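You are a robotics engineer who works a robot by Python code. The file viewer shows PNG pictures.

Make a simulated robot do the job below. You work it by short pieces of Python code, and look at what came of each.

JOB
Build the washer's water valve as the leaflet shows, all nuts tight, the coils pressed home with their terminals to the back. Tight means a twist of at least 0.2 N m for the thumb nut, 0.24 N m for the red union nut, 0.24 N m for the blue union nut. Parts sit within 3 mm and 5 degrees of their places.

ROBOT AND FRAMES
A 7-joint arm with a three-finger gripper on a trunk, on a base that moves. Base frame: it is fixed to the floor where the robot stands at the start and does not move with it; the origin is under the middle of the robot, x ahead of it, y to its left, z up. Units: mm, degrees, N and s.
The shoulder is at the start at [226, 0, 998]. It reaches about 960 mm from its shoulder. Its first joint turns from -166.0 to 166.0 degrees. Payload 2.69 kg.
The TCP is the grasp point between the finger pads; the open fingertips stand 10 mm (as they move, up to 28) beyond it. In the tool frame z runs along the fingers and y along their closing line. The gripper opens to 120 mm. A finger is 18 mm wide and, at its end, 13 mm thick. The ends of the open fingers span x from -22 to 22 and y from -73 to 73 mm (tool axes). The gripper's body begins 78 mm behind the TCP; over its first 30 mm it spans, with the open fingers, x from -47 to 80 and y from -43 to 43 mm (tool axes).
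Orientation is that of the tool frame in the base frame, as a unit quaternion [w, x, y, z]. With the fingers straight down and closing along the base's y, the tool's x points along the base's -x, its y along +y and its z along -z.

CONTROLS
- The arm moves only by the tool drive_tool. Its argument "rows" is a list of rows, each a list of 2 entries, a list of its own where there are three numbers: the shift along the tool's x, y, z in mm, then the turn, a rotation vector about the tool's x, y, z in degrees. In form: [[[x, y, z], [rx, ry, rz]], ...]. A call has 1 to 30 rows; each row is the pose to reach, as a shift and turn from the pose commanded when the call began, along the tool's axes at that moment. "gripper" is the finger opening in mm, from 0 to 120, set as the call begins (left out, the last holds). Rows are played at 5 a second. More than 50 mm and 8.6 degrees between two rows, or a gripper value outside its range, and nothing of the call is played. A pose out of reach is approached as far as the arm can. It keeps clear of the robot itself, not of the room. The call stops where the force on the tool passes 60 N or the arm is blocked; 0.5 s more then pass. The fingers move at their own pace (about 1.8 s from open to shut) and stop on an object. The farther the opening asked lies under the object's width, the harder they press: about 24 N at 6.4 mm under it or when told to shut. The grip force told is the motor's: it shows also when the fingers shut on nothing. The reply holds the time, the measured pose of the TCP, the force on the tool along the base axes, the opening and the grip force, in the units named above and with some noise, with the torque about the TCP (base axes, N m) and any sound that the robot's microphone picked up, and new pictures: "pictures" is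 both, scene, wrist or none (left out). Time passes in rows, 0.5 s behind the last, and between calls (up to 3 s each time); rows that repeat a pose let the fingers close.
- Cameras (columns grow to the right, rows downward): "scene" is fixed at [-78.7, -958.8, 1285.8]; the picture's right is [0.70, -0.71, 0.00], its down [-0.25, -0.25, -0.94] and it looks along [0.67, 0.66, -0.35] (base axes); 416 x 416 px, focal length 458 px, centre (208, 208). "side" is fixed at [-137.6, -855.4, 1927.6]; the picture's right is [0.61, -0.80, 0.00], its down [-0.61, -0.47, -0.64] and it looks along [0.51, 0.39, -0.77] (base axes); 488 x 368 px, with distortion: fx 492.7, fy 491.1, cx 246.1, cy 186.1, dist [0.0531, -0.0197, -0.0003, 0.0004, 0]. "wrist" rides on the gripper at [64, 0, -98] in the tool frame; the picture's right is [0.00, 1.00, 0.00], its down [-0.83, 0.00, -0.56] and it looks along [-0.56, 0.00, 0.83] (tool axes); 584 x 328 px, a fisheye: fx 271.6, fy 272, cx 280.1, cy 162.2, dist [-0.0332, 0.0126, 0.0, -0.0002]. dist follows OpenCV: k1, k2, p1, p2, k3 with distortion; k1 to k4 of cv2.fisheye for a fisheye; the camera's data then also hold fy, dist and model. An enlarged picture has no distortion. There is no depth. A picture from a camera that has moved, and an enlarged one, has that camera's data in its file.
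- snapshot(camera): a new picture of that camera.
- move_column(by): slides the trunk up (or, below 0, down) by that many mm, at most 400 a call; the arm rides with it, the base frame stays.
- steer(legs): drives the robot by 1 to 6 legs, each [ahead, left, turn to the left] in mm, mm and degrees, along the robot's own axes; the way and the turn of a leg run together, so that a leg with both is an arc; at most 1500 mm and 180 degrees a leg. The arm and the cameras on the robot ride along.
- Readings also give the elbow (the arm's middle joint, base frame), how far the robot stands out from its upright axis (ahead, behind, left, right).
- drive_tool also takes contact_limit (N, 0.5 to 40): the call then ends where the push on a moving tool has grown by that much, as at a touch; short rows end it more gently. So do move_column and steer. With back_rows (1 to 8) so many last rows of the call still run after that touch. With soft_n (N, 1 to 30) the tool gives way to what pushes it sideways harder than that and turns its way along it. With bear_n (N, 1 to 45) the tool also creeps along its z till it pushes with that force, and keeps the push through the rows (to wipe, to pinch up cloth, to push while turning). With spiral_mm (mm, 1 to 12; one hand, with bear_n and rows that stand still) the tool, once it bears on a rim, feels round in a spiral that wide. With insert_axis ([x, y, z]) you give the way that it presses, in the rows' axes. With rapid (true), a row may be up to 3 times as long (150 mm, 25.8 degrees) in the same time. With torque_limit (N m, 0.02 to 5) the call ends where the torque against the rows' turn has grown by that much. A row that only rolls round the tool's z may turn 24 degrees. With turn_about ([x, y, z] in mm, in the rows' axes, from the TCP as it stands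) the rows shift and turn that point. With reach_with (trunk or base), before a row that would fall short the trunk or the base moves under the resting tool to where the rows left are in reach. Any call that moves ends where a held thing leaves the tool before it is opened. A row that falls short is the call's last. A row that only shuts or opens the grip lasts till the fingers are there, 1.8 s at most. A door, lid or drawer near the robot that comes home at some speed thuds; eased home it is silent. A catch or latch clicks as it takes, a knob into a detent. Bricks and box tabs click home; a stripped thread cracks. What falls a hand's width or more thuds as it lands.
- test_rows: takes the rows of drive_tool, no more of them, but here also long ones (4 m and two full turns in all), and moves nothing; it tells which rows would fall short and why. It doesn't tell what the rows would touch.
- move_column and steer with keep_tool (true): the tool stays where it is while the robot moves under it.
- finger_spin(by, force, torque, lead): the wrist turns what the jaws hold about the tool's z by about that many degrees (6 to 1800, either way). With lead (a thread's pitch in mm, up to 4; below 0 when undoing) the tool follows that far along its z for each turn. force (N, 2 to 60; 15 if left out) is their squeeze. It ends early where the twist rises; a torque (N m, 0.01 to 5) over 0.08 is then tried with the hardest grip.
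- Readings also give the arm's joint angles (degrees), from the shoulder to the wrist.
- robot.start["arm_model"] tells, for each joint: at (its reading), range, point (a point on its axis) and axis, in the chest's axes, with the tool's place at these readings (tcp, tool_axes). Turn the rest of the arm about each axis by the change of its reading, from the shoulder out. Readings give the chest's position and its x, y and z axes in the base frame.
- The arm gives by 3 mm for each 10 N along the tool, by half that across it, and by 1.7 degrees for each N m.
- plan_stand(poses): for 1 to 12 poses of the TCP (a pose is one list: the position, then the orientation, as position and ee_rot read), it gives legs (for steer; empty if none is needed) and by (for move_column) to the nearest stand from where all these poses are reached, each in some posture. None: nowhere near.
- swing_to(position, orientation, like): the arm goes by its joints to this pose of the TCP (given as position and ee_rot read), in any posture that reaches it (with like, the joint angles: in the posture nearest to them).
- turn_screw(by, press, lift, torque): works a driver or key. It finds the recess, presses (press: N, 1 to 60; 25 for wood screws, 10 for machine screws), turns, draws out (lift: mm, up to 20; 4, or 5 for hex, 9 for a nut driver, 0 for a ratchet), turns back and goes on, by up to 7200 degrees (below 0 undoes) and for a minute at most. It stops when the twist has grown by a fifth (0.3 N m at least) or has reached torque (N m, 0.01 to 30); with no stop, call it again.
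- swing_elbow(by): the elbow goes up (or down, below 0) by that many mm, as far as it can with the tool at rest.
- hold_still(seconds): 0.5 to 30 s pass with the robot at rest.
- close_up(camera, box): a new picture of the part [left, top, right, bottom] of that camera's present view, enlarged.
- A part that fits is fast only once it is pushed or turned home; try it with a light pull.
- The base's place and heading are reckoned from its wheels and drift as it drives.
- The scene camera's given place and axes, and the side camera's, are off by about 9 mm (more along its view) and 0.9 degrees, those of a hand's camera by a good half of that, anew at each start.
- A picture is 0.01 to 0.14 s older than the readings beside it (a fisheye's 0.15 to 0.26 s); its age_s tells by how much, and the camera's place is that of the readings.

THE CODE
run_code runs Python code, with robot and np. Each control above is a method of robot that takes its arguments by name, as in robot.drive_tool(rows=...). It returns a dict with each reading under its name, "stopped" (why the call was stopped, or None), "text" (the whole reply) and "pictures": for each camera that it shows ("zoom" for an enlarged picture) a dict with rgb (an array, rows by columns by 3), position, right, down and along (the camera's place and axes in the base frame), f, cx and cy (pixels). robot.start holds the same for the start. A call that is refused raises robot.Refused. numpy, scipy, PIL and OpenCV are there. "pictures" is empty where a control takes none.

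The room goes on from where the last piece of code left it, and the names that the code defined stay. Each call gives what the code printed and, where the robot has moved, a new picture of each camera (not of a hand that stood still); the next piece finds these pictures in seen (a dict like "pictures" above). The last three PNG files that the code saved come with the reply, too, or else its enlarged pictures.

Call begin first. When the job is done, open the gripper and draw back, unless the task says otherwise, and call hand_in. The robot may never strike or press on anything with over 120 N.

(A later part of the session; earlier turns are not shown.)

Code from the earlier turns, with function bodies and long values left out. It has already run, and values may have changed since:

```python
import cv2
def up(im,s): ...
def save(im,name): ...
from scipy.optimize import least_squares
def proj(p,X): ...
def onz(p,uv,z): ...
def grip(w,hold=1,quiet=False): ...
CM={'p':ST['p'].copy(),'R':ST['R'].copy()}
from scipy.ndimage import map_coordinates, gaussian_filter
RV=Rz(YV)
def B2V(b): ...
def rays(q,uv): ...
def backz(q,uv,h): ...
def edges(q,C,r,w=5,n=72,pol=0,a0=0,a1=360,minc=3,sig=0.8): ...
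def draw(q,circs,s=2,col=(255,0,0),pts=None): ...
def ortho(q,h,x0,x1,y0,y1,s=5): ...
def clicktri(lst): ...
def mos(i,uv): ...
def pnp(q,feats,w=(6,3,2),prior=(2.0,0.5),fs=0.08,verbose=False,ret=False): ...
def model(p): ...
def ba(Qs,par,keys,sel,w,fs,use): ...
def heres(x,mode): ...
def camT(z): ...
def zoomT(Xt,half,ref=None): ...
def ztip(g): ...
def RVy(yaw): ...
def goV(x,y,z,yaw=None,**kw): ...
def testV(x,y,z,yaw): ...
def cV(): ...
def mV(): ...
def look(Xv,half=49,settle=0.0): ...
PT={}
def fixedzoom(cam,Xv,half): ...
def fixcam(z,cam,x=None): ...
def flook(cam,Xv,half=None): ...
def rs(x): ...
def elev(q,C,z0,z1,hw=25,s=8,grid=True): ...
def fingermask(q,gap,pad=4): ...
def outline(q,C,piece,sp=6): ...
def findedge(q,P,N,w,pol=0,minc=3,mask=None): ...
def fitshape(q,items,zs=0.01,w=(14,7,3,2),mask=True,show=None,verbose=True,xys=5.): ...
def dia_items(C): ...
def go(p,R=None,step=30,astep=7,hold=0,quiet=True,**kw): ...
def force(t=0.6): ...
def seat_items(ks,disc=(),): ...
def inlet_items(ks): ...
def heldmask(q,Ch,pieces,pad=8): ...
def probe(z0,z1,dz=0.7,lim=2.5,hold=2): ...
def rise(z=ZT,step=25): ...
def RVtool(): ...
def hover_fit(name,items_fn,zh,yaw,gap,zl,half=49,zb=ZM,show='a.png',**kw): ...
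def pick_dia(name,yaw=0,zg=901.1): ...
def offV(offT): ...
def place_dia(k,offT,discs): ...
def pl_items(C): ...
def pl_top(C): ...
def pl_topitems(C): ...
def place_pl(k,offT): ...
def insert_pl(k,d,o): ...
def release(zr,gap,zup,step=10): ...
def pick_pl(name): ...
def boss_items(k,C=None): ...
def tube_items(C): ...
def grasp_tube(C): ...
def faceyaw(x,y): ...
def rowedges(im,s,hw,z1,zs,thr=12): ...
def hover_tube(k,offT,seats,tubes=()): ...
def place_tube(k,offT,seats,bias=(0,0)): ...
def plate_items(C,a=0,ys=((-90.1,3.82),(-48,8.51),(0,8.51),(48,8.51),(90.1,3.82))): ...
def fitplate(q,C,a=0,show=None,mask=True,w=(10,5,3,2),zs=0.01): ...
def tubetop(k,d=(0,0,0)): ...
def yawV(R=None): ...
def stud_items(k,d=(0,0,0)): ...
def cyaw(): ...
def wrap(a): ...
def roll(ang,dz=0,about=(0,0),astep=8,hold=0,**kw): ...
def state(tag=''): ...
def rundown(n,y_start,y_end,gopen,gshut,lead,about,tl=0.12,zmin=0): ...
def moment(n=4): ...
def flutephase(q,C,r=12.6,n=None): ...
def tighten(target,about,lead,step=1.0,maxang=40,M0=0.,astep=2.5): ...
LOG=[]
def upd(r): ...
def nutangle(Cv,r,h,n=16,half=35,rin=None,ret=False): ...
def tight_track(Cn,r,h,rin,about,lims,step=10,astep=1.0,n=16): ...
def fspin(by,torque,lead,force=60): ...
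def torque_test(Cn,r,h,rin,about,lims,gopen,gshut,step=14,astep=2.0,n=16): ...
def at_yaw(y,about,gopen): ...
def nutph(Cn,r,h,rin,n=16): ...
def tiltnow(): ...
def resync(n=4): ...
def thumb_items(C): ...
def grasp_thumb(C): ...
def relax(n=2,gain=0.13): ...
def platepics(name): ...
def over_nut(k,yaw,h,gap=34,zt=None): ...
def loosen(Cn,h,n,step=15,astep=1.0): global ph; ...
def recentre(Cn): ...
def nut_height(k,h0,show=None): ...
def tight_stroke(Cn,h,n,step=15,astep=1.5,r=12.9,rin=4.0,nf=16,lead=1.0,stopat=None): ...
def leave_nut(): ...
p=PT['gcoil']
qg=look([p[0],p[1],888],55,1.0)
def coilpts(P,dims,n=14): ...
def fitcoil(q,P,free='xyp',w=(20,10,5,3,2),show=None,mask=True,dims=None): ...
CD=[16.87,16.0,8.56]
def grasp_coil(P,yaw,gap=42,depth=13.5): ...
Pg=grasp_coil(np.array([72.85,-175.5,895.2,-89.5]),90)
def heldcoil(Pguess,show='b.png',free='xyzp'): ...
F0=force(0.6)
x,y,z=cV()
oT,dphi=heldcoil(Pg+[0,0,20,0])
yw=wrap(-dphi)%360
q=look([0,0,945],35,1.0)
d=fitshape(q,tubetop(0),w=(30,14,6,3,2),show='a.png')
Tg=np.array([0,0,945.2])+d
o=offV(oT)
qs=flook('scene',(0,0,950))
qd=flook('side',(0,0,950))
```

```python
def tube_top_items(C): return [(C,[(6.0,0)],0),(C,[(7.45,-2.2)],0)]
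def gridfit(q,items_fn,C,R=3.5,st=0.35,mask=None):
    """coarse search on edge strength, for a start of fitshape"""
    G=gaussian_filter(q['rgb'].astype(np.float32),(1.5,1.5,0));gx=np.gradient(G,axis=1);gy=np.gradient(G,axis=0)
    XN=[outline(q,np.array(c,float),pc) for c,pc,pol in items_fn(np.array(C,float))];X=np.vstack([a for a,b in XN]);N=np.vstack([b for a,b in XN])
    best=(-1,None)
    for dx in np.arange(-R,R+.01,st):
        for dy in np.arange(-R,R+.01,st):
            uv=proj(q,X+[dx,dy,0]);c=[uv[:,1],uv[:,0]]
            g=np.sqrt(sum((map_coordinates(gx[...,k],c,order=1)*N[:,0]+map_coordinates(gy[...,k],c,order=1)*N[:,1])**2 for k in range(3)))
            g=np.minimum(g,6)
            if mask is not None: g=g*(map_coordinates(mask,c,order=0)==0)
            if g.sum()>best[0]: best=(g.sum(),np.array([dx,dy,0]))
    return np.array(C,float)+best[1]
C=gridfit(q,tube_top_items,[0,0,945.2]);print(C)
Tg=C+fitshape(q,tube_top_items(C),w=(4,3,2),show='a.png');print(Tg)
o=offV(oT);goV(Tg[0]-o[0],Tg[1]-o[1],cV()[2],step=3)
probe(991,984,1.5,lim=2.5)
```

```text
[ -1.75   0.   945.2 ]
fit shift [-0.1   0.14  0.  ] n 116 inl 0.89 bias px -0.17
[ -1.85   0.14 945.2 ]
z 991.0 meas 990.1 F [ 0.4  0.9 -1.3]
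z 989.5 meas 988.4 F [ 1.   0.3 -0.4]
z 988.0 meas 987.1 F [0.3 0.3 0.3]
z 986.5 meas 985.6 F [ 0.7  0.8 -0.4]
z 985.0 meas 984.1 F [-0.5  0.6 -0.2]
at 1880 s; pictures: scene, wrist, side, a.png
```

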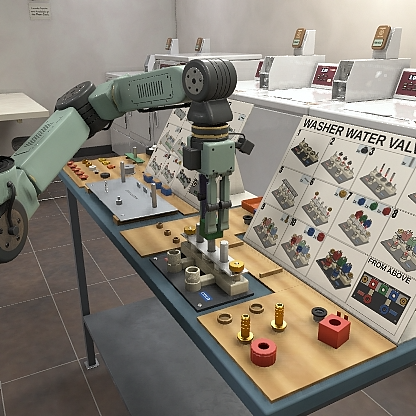

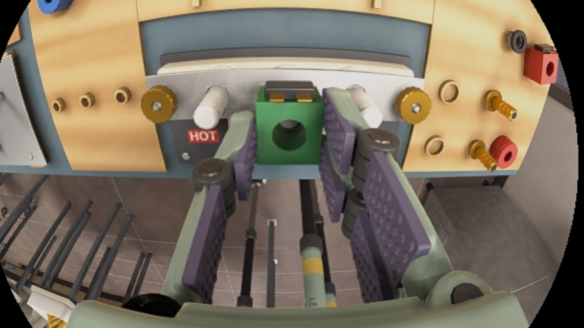

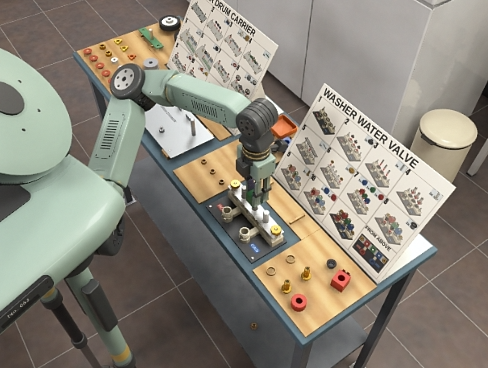

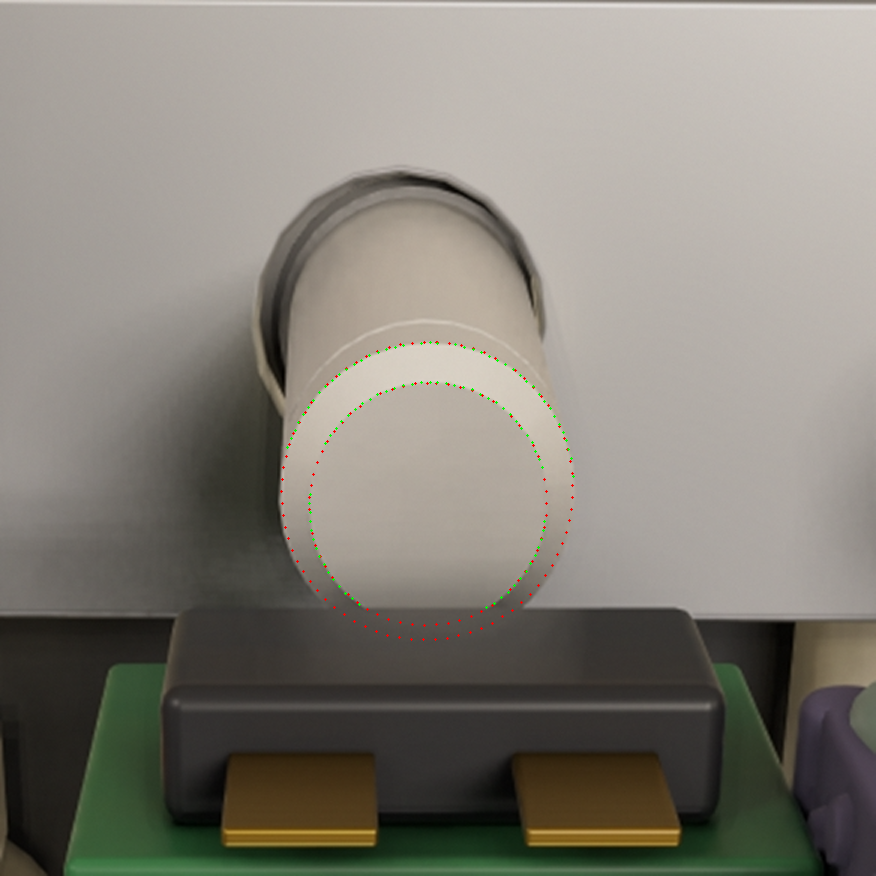

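```python
x,y,z=cV();r=goV(x,y,962,step=4,contact_limit=4);state()
if not r['stopped']:
    q=look([0,0,945],45,1.0);save(up(q['rgb'],1.3),'a.png')
    probe(961,951,0.8,lim=5)
```

```text
yaw -180.2 cmd z 962.0 meas z 959.9 F [-2.1 -0.3 -0.2] M [0.01, 0.02, 0.01] gap 32.1 gf 22.3 q7 -73.9
  >> heard: snap
z 961.0 meas 961.0 F [ 0.   0.3 -0.8]
z 960.2 meas 960.8 F [ 0.9 -0.2  0.3]
z 959.4 meas 958.6 F [-0.6 -0.1  0.7]
z 958.6 meas 958.2 F [ 0.  -0.1  0.1]
z 957.8 meas 956.0 F [ 0.8 -0.2  0.7]
z 957.0 meas 955.9 F [0.6 0.1 0.4]
z 956.2 meas 954.6 F [ 0.6 -1.1 -0.1]
z 955.4 meas 954.6 F [ 0.2 -0.3  0.6]
z 954.6 meas 954.6 F [ 1.4 -0.6  3.3]
z 953.8 meas 954.6 F [-0.2  0.3  7. ]
at 1891 s; pictures: scene, wrist, side, a.png
```

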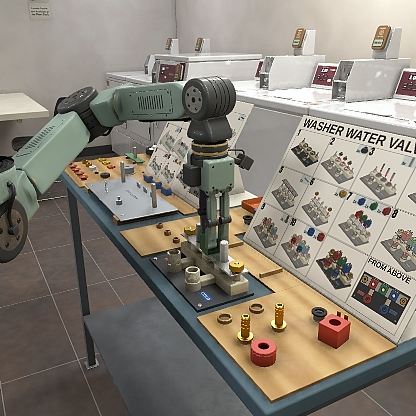

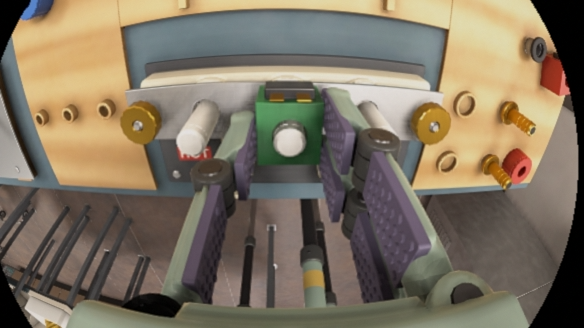

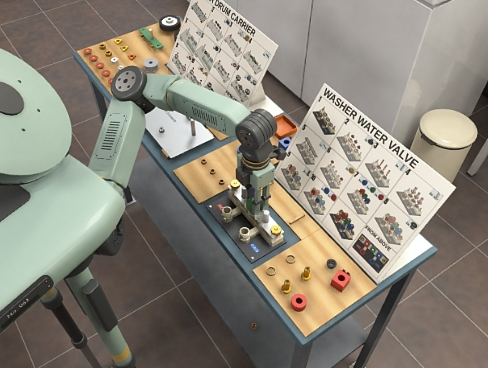

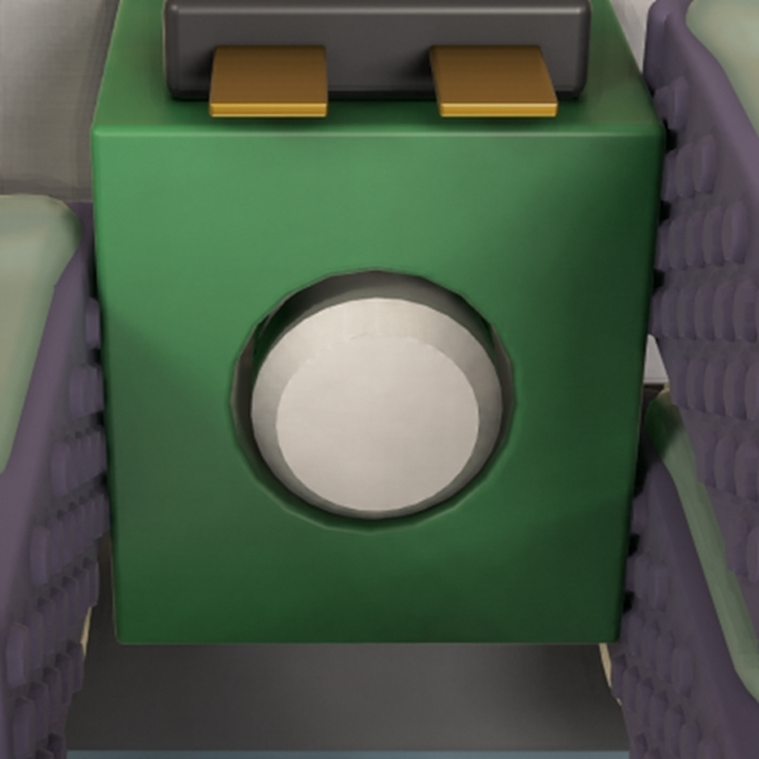

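```python
print([(l['clock'],round(B2V(l['position'])[2],1),l['contact_force'][2]) for l in LOG[-14:] if 'heard' in l['text']])
x,y,z=cV()
for zz in (953.0,952.2,954.0,955.3,956.0,956.6):
    r=goV(x,y,zz,step=3,hold=3);print(zz,mV()[2].round(1),(np.array(r['contact_force'])@RV).round(1))
    if r['contact_force'][2]<-3.5: break
goV(x,y,954.2,step=3,hold=2)
q=look([0,0,938],50,1.0);P=fitcoil(q,[x,y,cV()[2]-14.5,0],'xyzp',w=(10,5,3,2));print(RVtool().T@(P[:3]-cV()))
Ct=np.array([P[0],P[1],P[2]+6.7]);print('tube top rel coil',Ct+fitshape(q,tube_top_items(Ct),w=(10,5,3,2),zs=5,show='a.png')-P[:3])
```

```text
[(1890.1, np.float64(954.6), 2.3)]
953.0 954.6 [-0.8 -0.2  4.6]
952.2 954.6 [1.2 1.9 7.6]
954.0 954.6 [-0.8 -0.4  3. ]
955.3 954.6 [-1.3 -3.2 -0.2]
956.0 954.6 [-0.5 -0.3 -4.6]
code117:22: RuntimeWarning: Mean of empty slice.
  u=full(v);print('coil',u.round(2),'n',ok.sum(),'inl',(abs(s.fun)<1).mean().round(2))
numpy/_core/_methods.py:144: RuntimeWarning: invalid value encountered in scalar divide
  ret = ret.dtype.type(ret / rcount)
coil [  58.73    4.28 1047.15   87.26   16.87   16.      8.56] n 0 inl nan
[ 60.59  -4.12 -92.95]

Python died in this piece (out of memory, or a crash in a library). The names are as they were before it; the robot is as its last call left it.
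at 1897 s; pictures: scene, wrist, side, 2158_zoom.png
```

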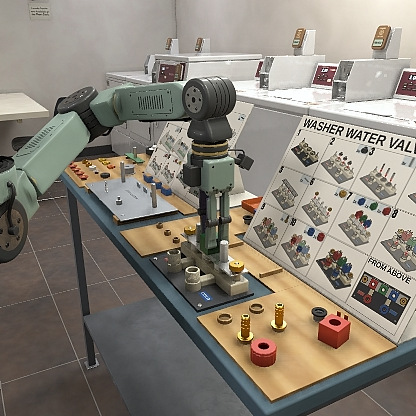

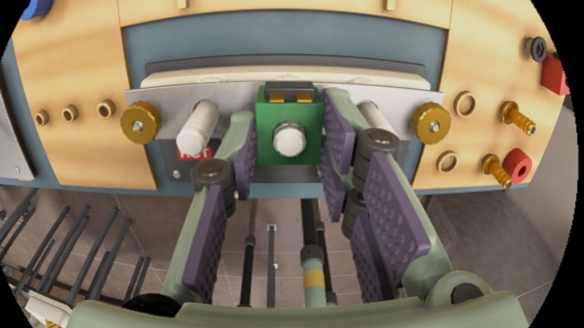

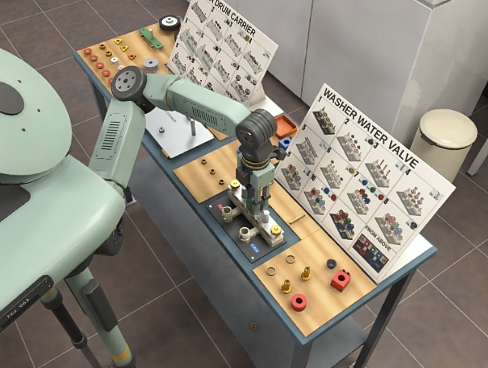

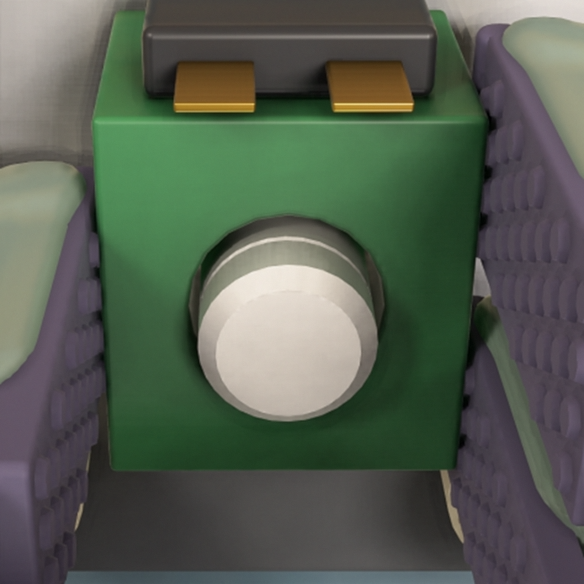

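```python
print(cV());CM['p']=CM['p']+np.array([0,0,954.2-cV()[2]]);upd(robot.hold_still(seconds=0.5));print(cV(),mV())
def fitcoil(q,P,free='xyp',w=(20,10,5,3,2),show=None,mask=True,dims=None,hole=True):
    P=np.array(P,float);dims=np.array(dims or CD,float);m=fingermask(q,q['gap'],2) if (mask and 'gap' in q) else None
    v0=np.r_[P,dims];idx=[i for i,k in enumerate('xyzpabr') if k in free]
    def full(v): u=v0.copy();u[idx]=v;return u
    v=v0[idx];lim=np.array([6,6,4,10,2,2,2.])[idx]
    for ww in w:
        u=full(v);X,N,T=coilpts(u[:4],u[4:]);uv=proj(q,X);t=proj(q,X+.1*T)-uv;n=np.c_[t[:,1],-t[:,0]];n/=np.linalg.norm(n,axis=1)[:,None]
        E,ok=findedge(q,uv,n,ww,0,mask=m)
        if not hole: ok[56:]=False
        if ok.sum()<8: print('coil fit: too few edges');return P
        rs=lambda v:np.r_[((proj(q,coilpts(full(v)[:4],full(v)[4:])[0])-E)*n).sum(1)[ok],(v-v0[idx])/lim]
        s=least_squares(rs,v,loss='cauchy',f_scale=max(.7,ww/4),bounds=(v0[idx]-lim,v0[idx]+lim));v=s.x
    u=full(v);print('coil',u.round(2),'n',ok.sum(),'inl',(abs(s.fun)<1).mean().round(2))
    if show:
        sc=1.5;im=up(q['rgb'],sc).copy()
        for p in (proj(q,coilpts(u[:4],u[4:])[0])+.5)*sc-.5: cv2.circle(im,(int(round(p[0])),int(round(p[1]))),2,(255,255,0),-1)
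        save(im,show)
    return u[:4]
x,y,z=cV();goV(x,y,955.0,step=3);grip(37,3,quiet=True);state();goV(x,y,985,step=8)
q=look([0,0,935],55,1.0);P=fitcoil(q,[-1.8,0,938.8,0],'xyzp',w=(20,10,5,3,2),show='a.png',hole=False)
rise(1020);goV(-20,60,1030,150);upd(robot.hold_still(seconds=0.8))
save(np.hstack([elev(flook('scene',(0,0,925)),(0,0,0),890,965,35,9),elev(flook('side',(0,0,925)),(0,0,0),870,975,35,9)[:675]]),'b.png')
```

```text
[ -1.84  -0.02 953.8 ]
[ -1.84  -0.02 954.2 ] [ -0.96   0.5  954.55]
 yaw -180.4 cmd z 955.0 meas z 954.6 F [ 0.7 -0.1 -1. ] M [0.02, -0.06, 0.02] gap 36.5 gf 0.0 q7 -73.9
coil [ -2.06  -0.48 938.     0.11  16.87  16.     8.56] n 54 inl 0.97
at 1904 s; pictures: scene, wrist, side, a.png, b.png
```

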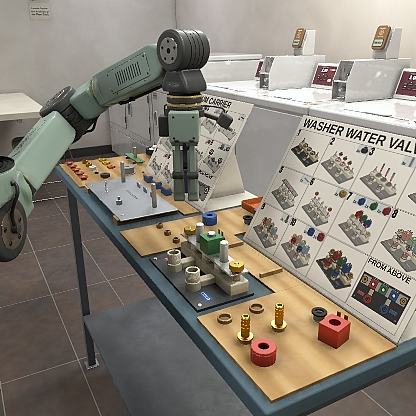

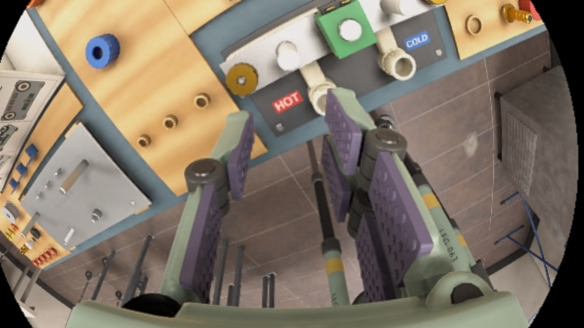

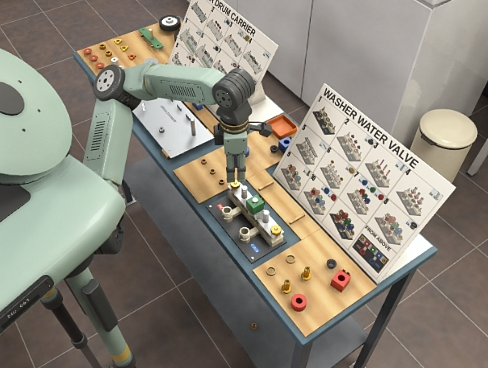

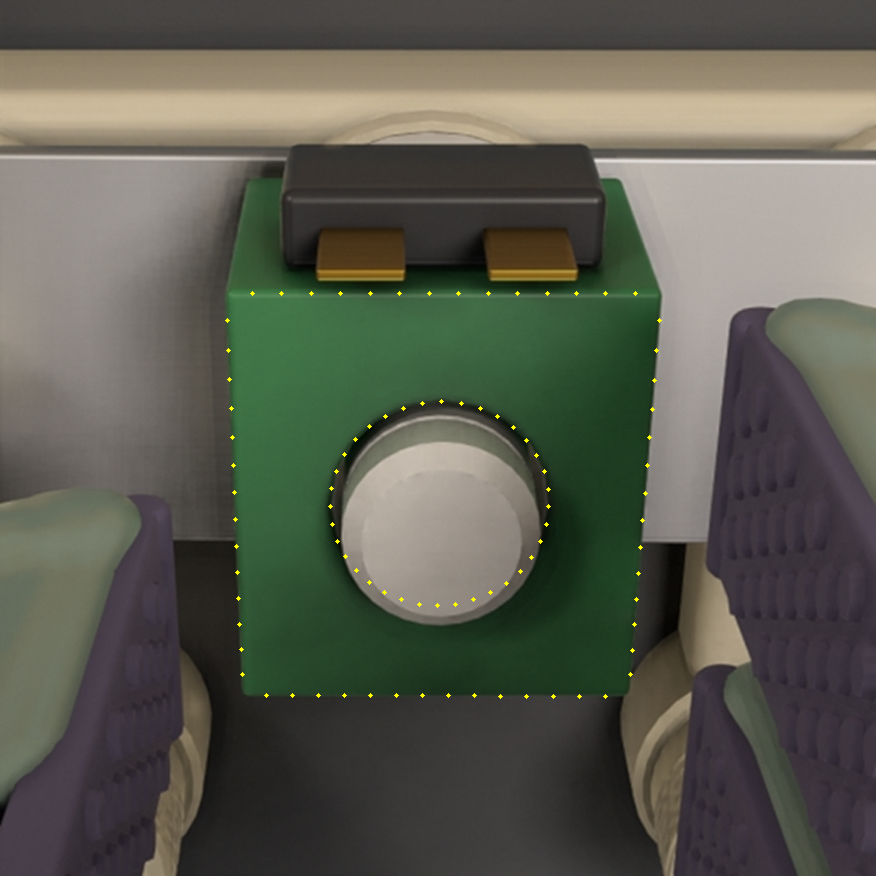

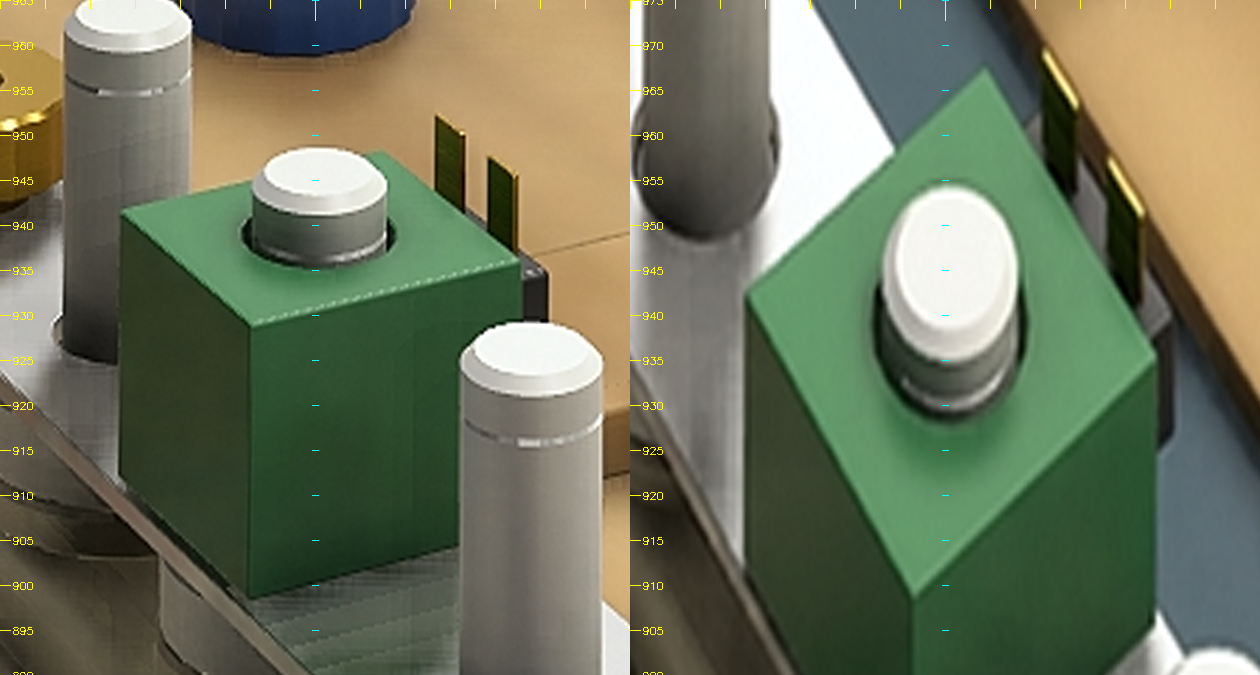

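```python
p=PT['rcoil']
goV(0,-100,1020,80,gripper=44);goV(p[0],p[1],1012,22)
goV(p[0],p[1],950,22,step=15,contact_limit=6)
qr=look([p[0],p[1],890],55,1.0);Pr=fitcoil(qr,[p[0],p[1],895.6,22],'xyp',w=(40,20,10,5,3,2),show='a.png');state()
```

```text
coil [  53.71 -274.9   895.6    15.29   16.87   16.      8.56] n 92 inl 0.86
 yaw 22.0 cmd z 950.0 meas z 950.4 F [ 0.   0.2 -0.7] M [0.01, 0.01, 0.02] gap 44.3 gf 0.0 q7 76.0
at 1913 s; pictures: scene, wrist, side, a.png
```

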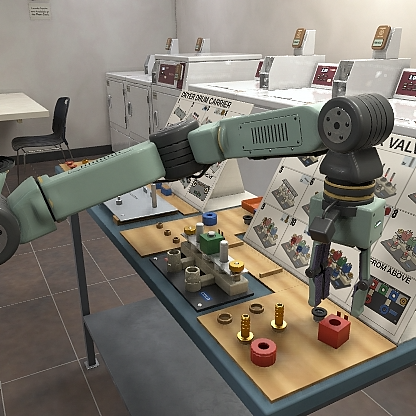

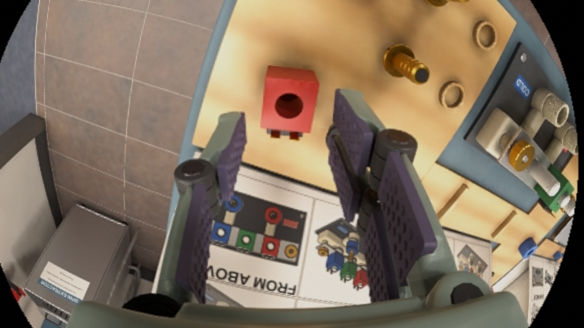

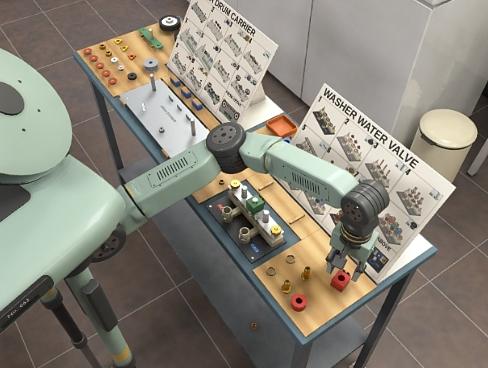

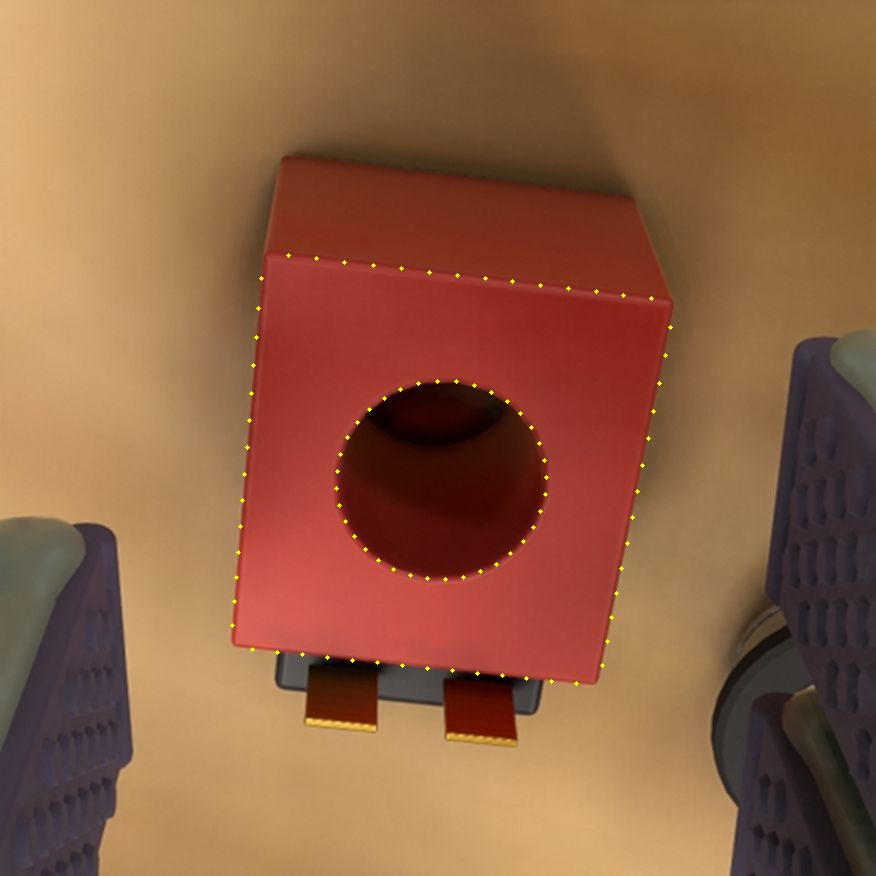

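```python
Pr=grasp_coil(Pr,15.3,gap=39,depth=11)
x,y,z=cV();goV(x,y,z+25,step=5);print('F',force(0.8))
oT,dphi=heldcoil(Pr+[0,0,25,0])
```

```text
coil [  53.27 -274.8   895.45   15.25   16.87   16.      8.56] n 91 inl 0.83
coil [  52.9  -274.8   895.45   15.18   16.87   16.      8.56] n 83 inl 0.8
gripped yaw 14.9 cmd z 912.5 meas z 913.0 F [-0.1  0.3  0. ] M [0.04, 0.02, -0.01] gap 32.0 gf 23.1 q7 81.8
F [ 0.66 -0.73 -1.2 ]
coil [  53.76 -274.75  918.47   15.34   16.87   16.      8.56] n 54 inl 0.78
in tool [-0.84 -0.18 18.99] dphi 0.15
at 1923 s; pictures: scene, wrist, side, a.png, b.png
```

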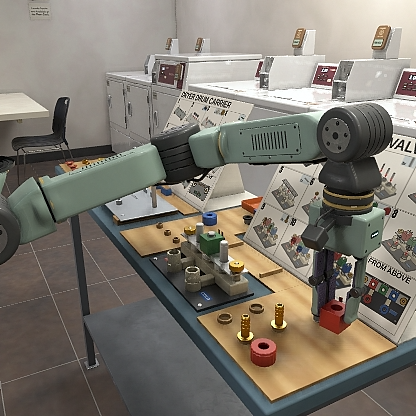

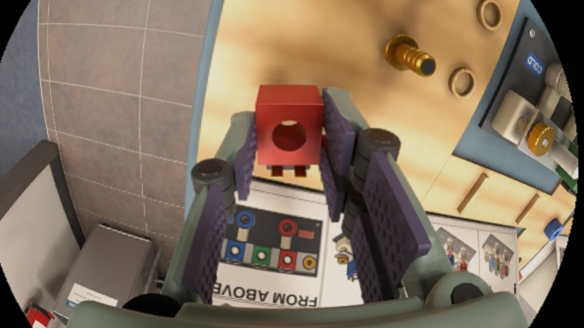

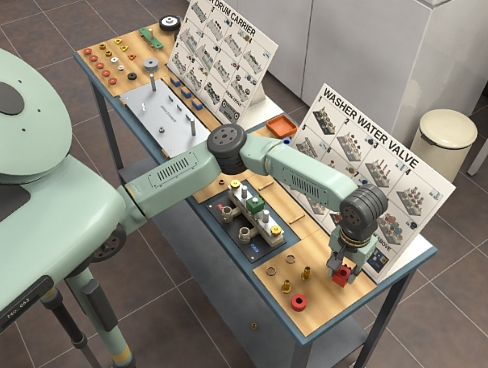

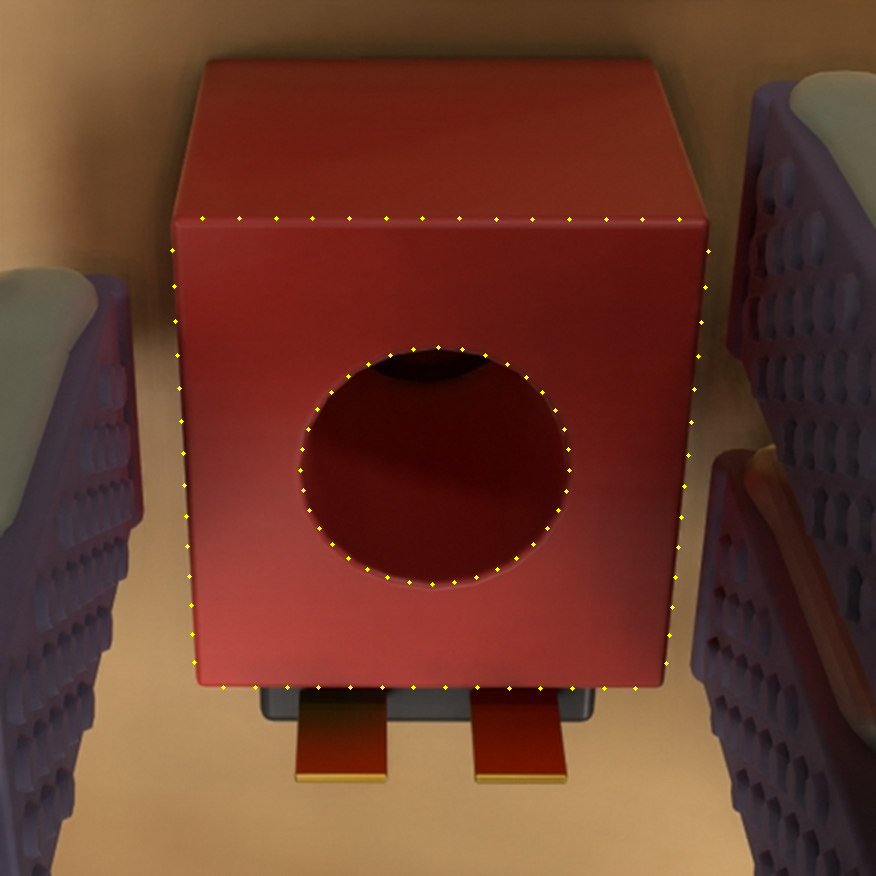

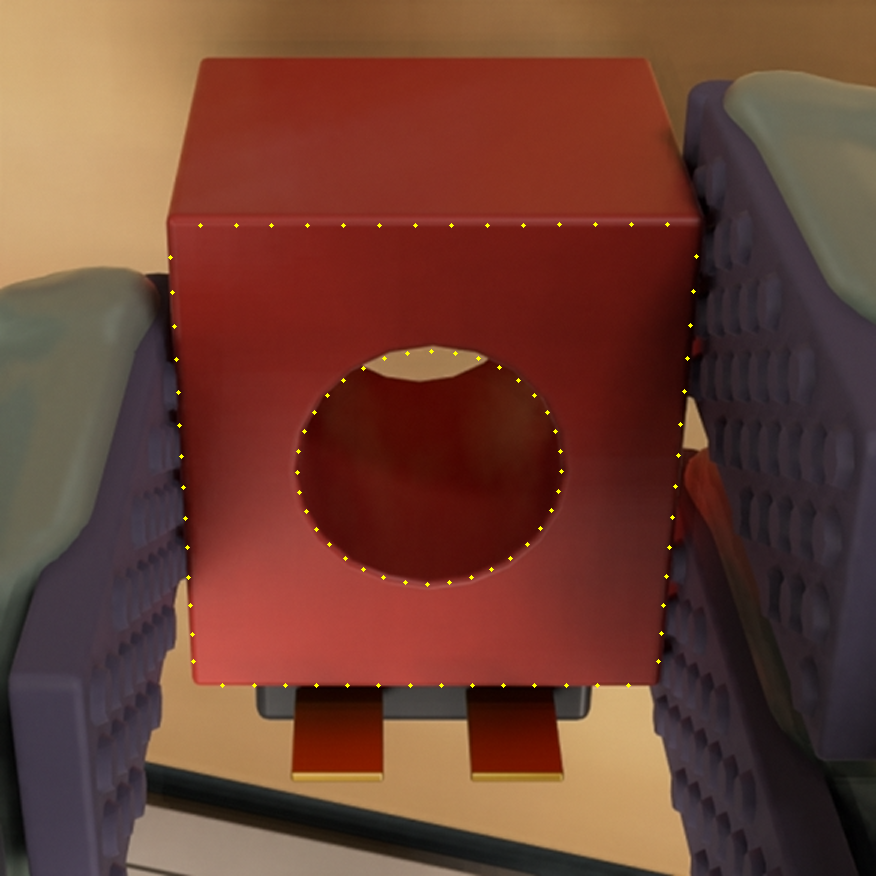

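```python
oT,dphi=heldcoil(np.r_[cV()-[0,0,17.0],15.2],free='xyp')
def coil_to_tube(k,oT,dphi):
    yw=wrap(-dphi);yw=yw%360 if abs(yw)>90 else yw;sx=-30 if abs(yw)>90 else 26
    goV(sx,48*k,cV()[2],yw);zb=oT[2]+30
    goV(sx,48*k,945.2+zb+8,step=8,contact_limit=4)
    q=look([0,48*k,945],35,1.2);C=gridfit(q,tube_top_items,[-0.5,48*k,945.2])
    T=C+fitshape(q,tube_top_items(C),w=(4,3,2),show='a.png');print('tube',T)
    o=offV(oT);goV(T[0]-o[0],T[1]-o[1],945.2+zb+5,step=8,contact_limit=4);upd(robot.hold_still(seconds=1))
    qs=flook('scene',(0,48*k,950));save(elev(qs,(0,48*k,0),915,990,35,9),'b.png');state()
    return T
rise(1020);goV(20,-100,1020,5);Tr=coil_to_tube(1,oT,dphi)
```

```text
coil [  52.47 -275.03  920.45   15.2    16.87   16.      8.56] n 61 inl 0.83
in tool [ 0.48 -0.12 17.  ] dphi 0.02
fit shift [0.07 0.09 0.  ] n 101 inl 0.73 bias px -0.36
tube [ -1.13  48.44 945.2 ]
 yaw -0.2 cmd z 997.2 meas z 996.5 F [-0.2  1.  -0.2] M [0.01, 0.0, -0.02] gap 32.0 gf 22.8 q7 110.5
at 1934 s; pictures: scene, wrist, side, a.png, b.png
```

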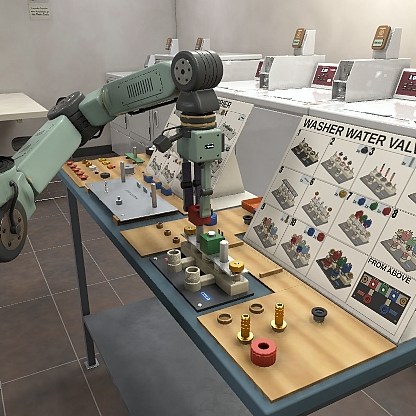

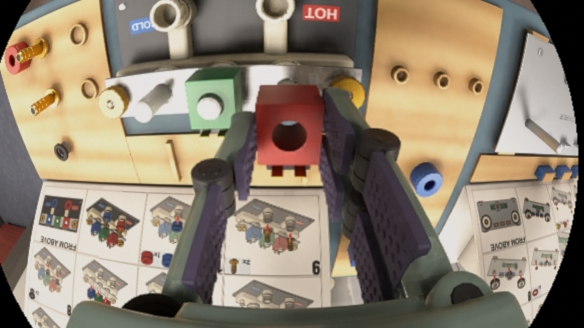

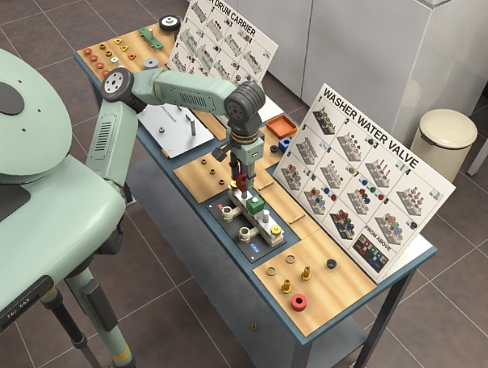

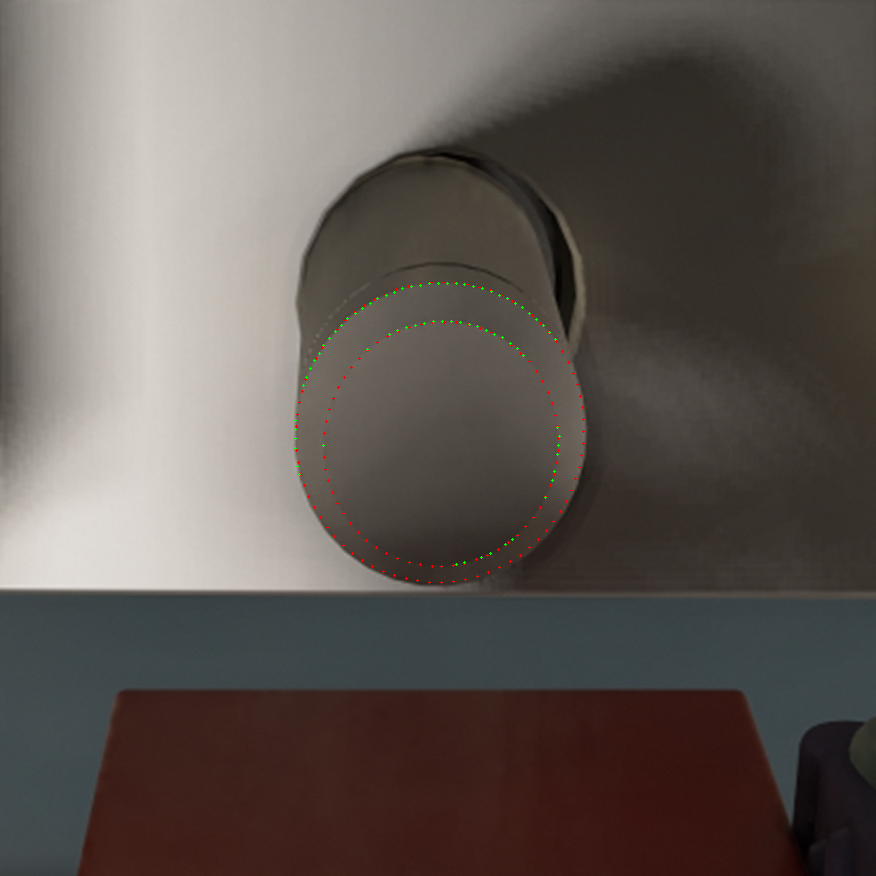

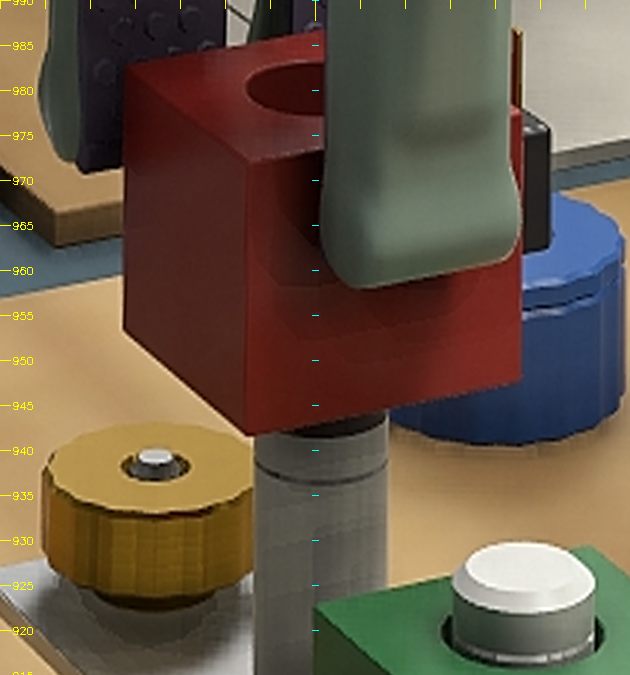

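```python
def seat_coil(k,oT):
    zs=938.5+oT[2];x,y,z=cV()
    zz,F=probe(zs+38,zs+31,1.7,lim=2.5)
    if zz>zs+32.5: return
    r=goV(x,y,zs+6,step=4,contact_limit=4);state()
    if r['stopped']: return
    n0=len(LOG);zz,F=probe(zs+4.5,zs-4,0.8,lim=7)
    print('snap' if any('snap' in l['text'] for l in LOG[n0:]) else 'NO SNAP')
    for dz in (1.5,2.3,3.0,3.6):
        r=goV(x,y,zz+dz,step=3,hold=3);print(round(zz+dz,1),mV()[2].round(1),(np.array(r['contact_force'])@RV).round(1))
        if r['contact_force'][2]<-3: break
    goV(x,y,zz+1.3,step=3,hold=2);state()
    q=look([0,48*k,938],55,1.0);save(up(q['rgb'],1.3),'a.png')
seat_coil(1,oT)
```

```text
z 993.5 meas 992.6 F [ 0.1  1.1 -0.4]
z 991.8 meas 991.5 F [0.8 0.6 0.5]
z 990.1 meas 988.6 F [ 0.4  2.  -0.2]
z 988.4 meas 987.8 F [0.4 0.1 1.3]
z 986.7 meas 986.6 F [0.6 0.7 0.3]
 yaw -0.2 cmd z 961.5 meas z 960.5 F [-0.4 -0.9 -0.8] M [0.01, -0.05, -0.01] gap 32.0 gf 22.2 q7 109.7
  >> heard: snap
z 960.0 meas 958.5 F [1.2 1.3 0.1]
z 959.2 meas 958.1 F [1.6 1.3 1.1]
z 958.4 meas 956.1 F [ 0.   0.  -0.1]
z 957.6 meas 956.1 F [ 1.1  0.4 -0.1]
z 956.8 meas 955.6 F [1.2 0.7 0.5]
z 956.0 meas 955.8 F [ 0.6  0.9 -0.1]
z 955.2 meas 954.1 F [2.  1.2 0.2]
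z 954.4 meas 955.6 F [0.8 0.5 4. ]
z 953.6 meas 955.6 F [1.1 1.  6.4]
z 952.8 meas 955.6 F [1.3 0.4 9. ]
snap
954.3 955.6 [-0.1 -0.1  3.9]
955.1 955.6 [-0.1  0.8  2.3]
955.8 955.6 [-0.7 -0.2 -0.2]
956.4 955.6 [-1.5 -3.4 -3.2]
 yaw -0.2 cmd z 954.1 meas z 955.6 F [-1.5 -2.2  1.8] M [-0.01, 0.04, -0.02] gap 32.0 gf 21.9 q7 110.5
at 1953 s; pictures: scene, wrist, side, a.png
```

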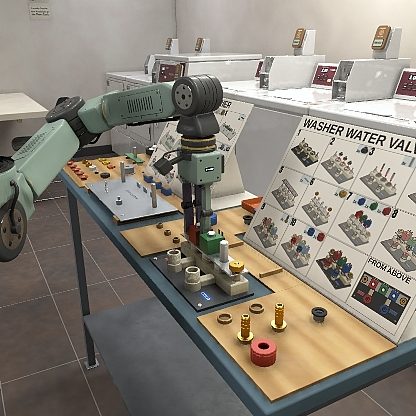

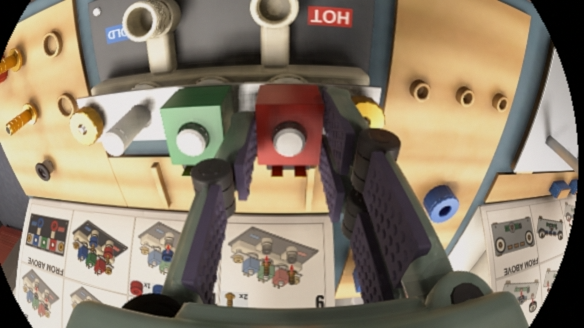

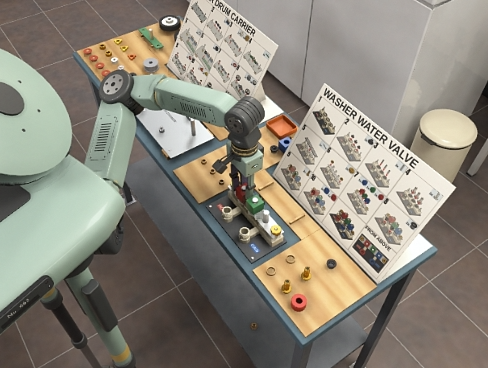

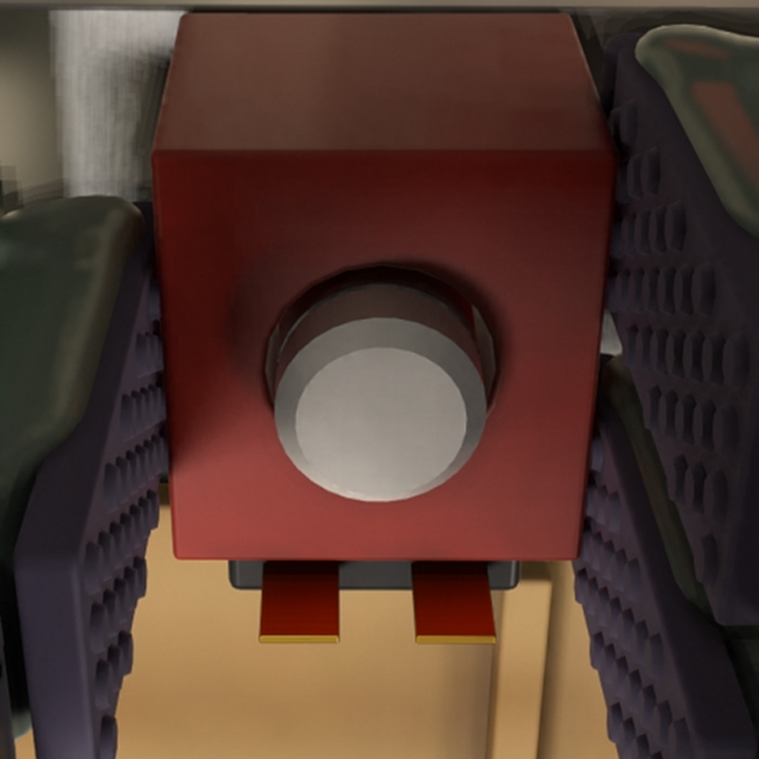

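```python
def leave_coil(k):
    x,y,z=cV();goV(x,y,z+1.2,step=3);grip(35.5,3,quiet=True);state();r=goV(x,y+0.3*k,972,step=4,contact_limit=5);state();goV(x,y,988,step=8)
    q=look([0,48*k,935],55,1.0);P=fitcoil(q,[x,y,938.5,0],'xyp',w=(20,10,5,3,2),show='c.png',hole=False);rise(1020)
leave_coil(1)
p=PT['bcoil']
goV(40,170,1020,0,gripper=40);print(testV(p[0],p[1],1020,0),testV(p[0],p[1],912,0))
goV(170,170,1020,0,step=25,contact_limit=6);upd(robot.hold_still(seconds=1))
qw=look([215,160,885],90);save(up(qw['rgb'],1.5),'a.png')
save(up(flook('side',(170,150,1050),90)['rgb'],2),'b.png');state()
```

```text
yaw -0.2 cmd z 955.3 meas z 956.0 F [-0.1 -0.1 -0.4] M [0.02, 0.01, -0.01] gap 35.6 gf 0.0 q7 110.6
 yaw -0.2 cmd z 972.0 meas z 972.1 F [0.5 0.1 0.1] M [0.02, 0.02, 0.0] gap 35.6 gf 0.0 q7 110.9
coil [ -0.97  47.69 938.5   -0.1   16.87  16.     8.56] n 52 inl 0.84
every row is in reach every row is in reach
 yaw -0.4 cmd z 1020.0 meas z 1018.4 F [-0.4 -0.1  0.2] M [0.0, 0.01, -0.01] gap 39.5 gf 0.1 q7 146.0
at 1967 s; pictures: scene, wrist, side, c.png, a.png, b.png
```

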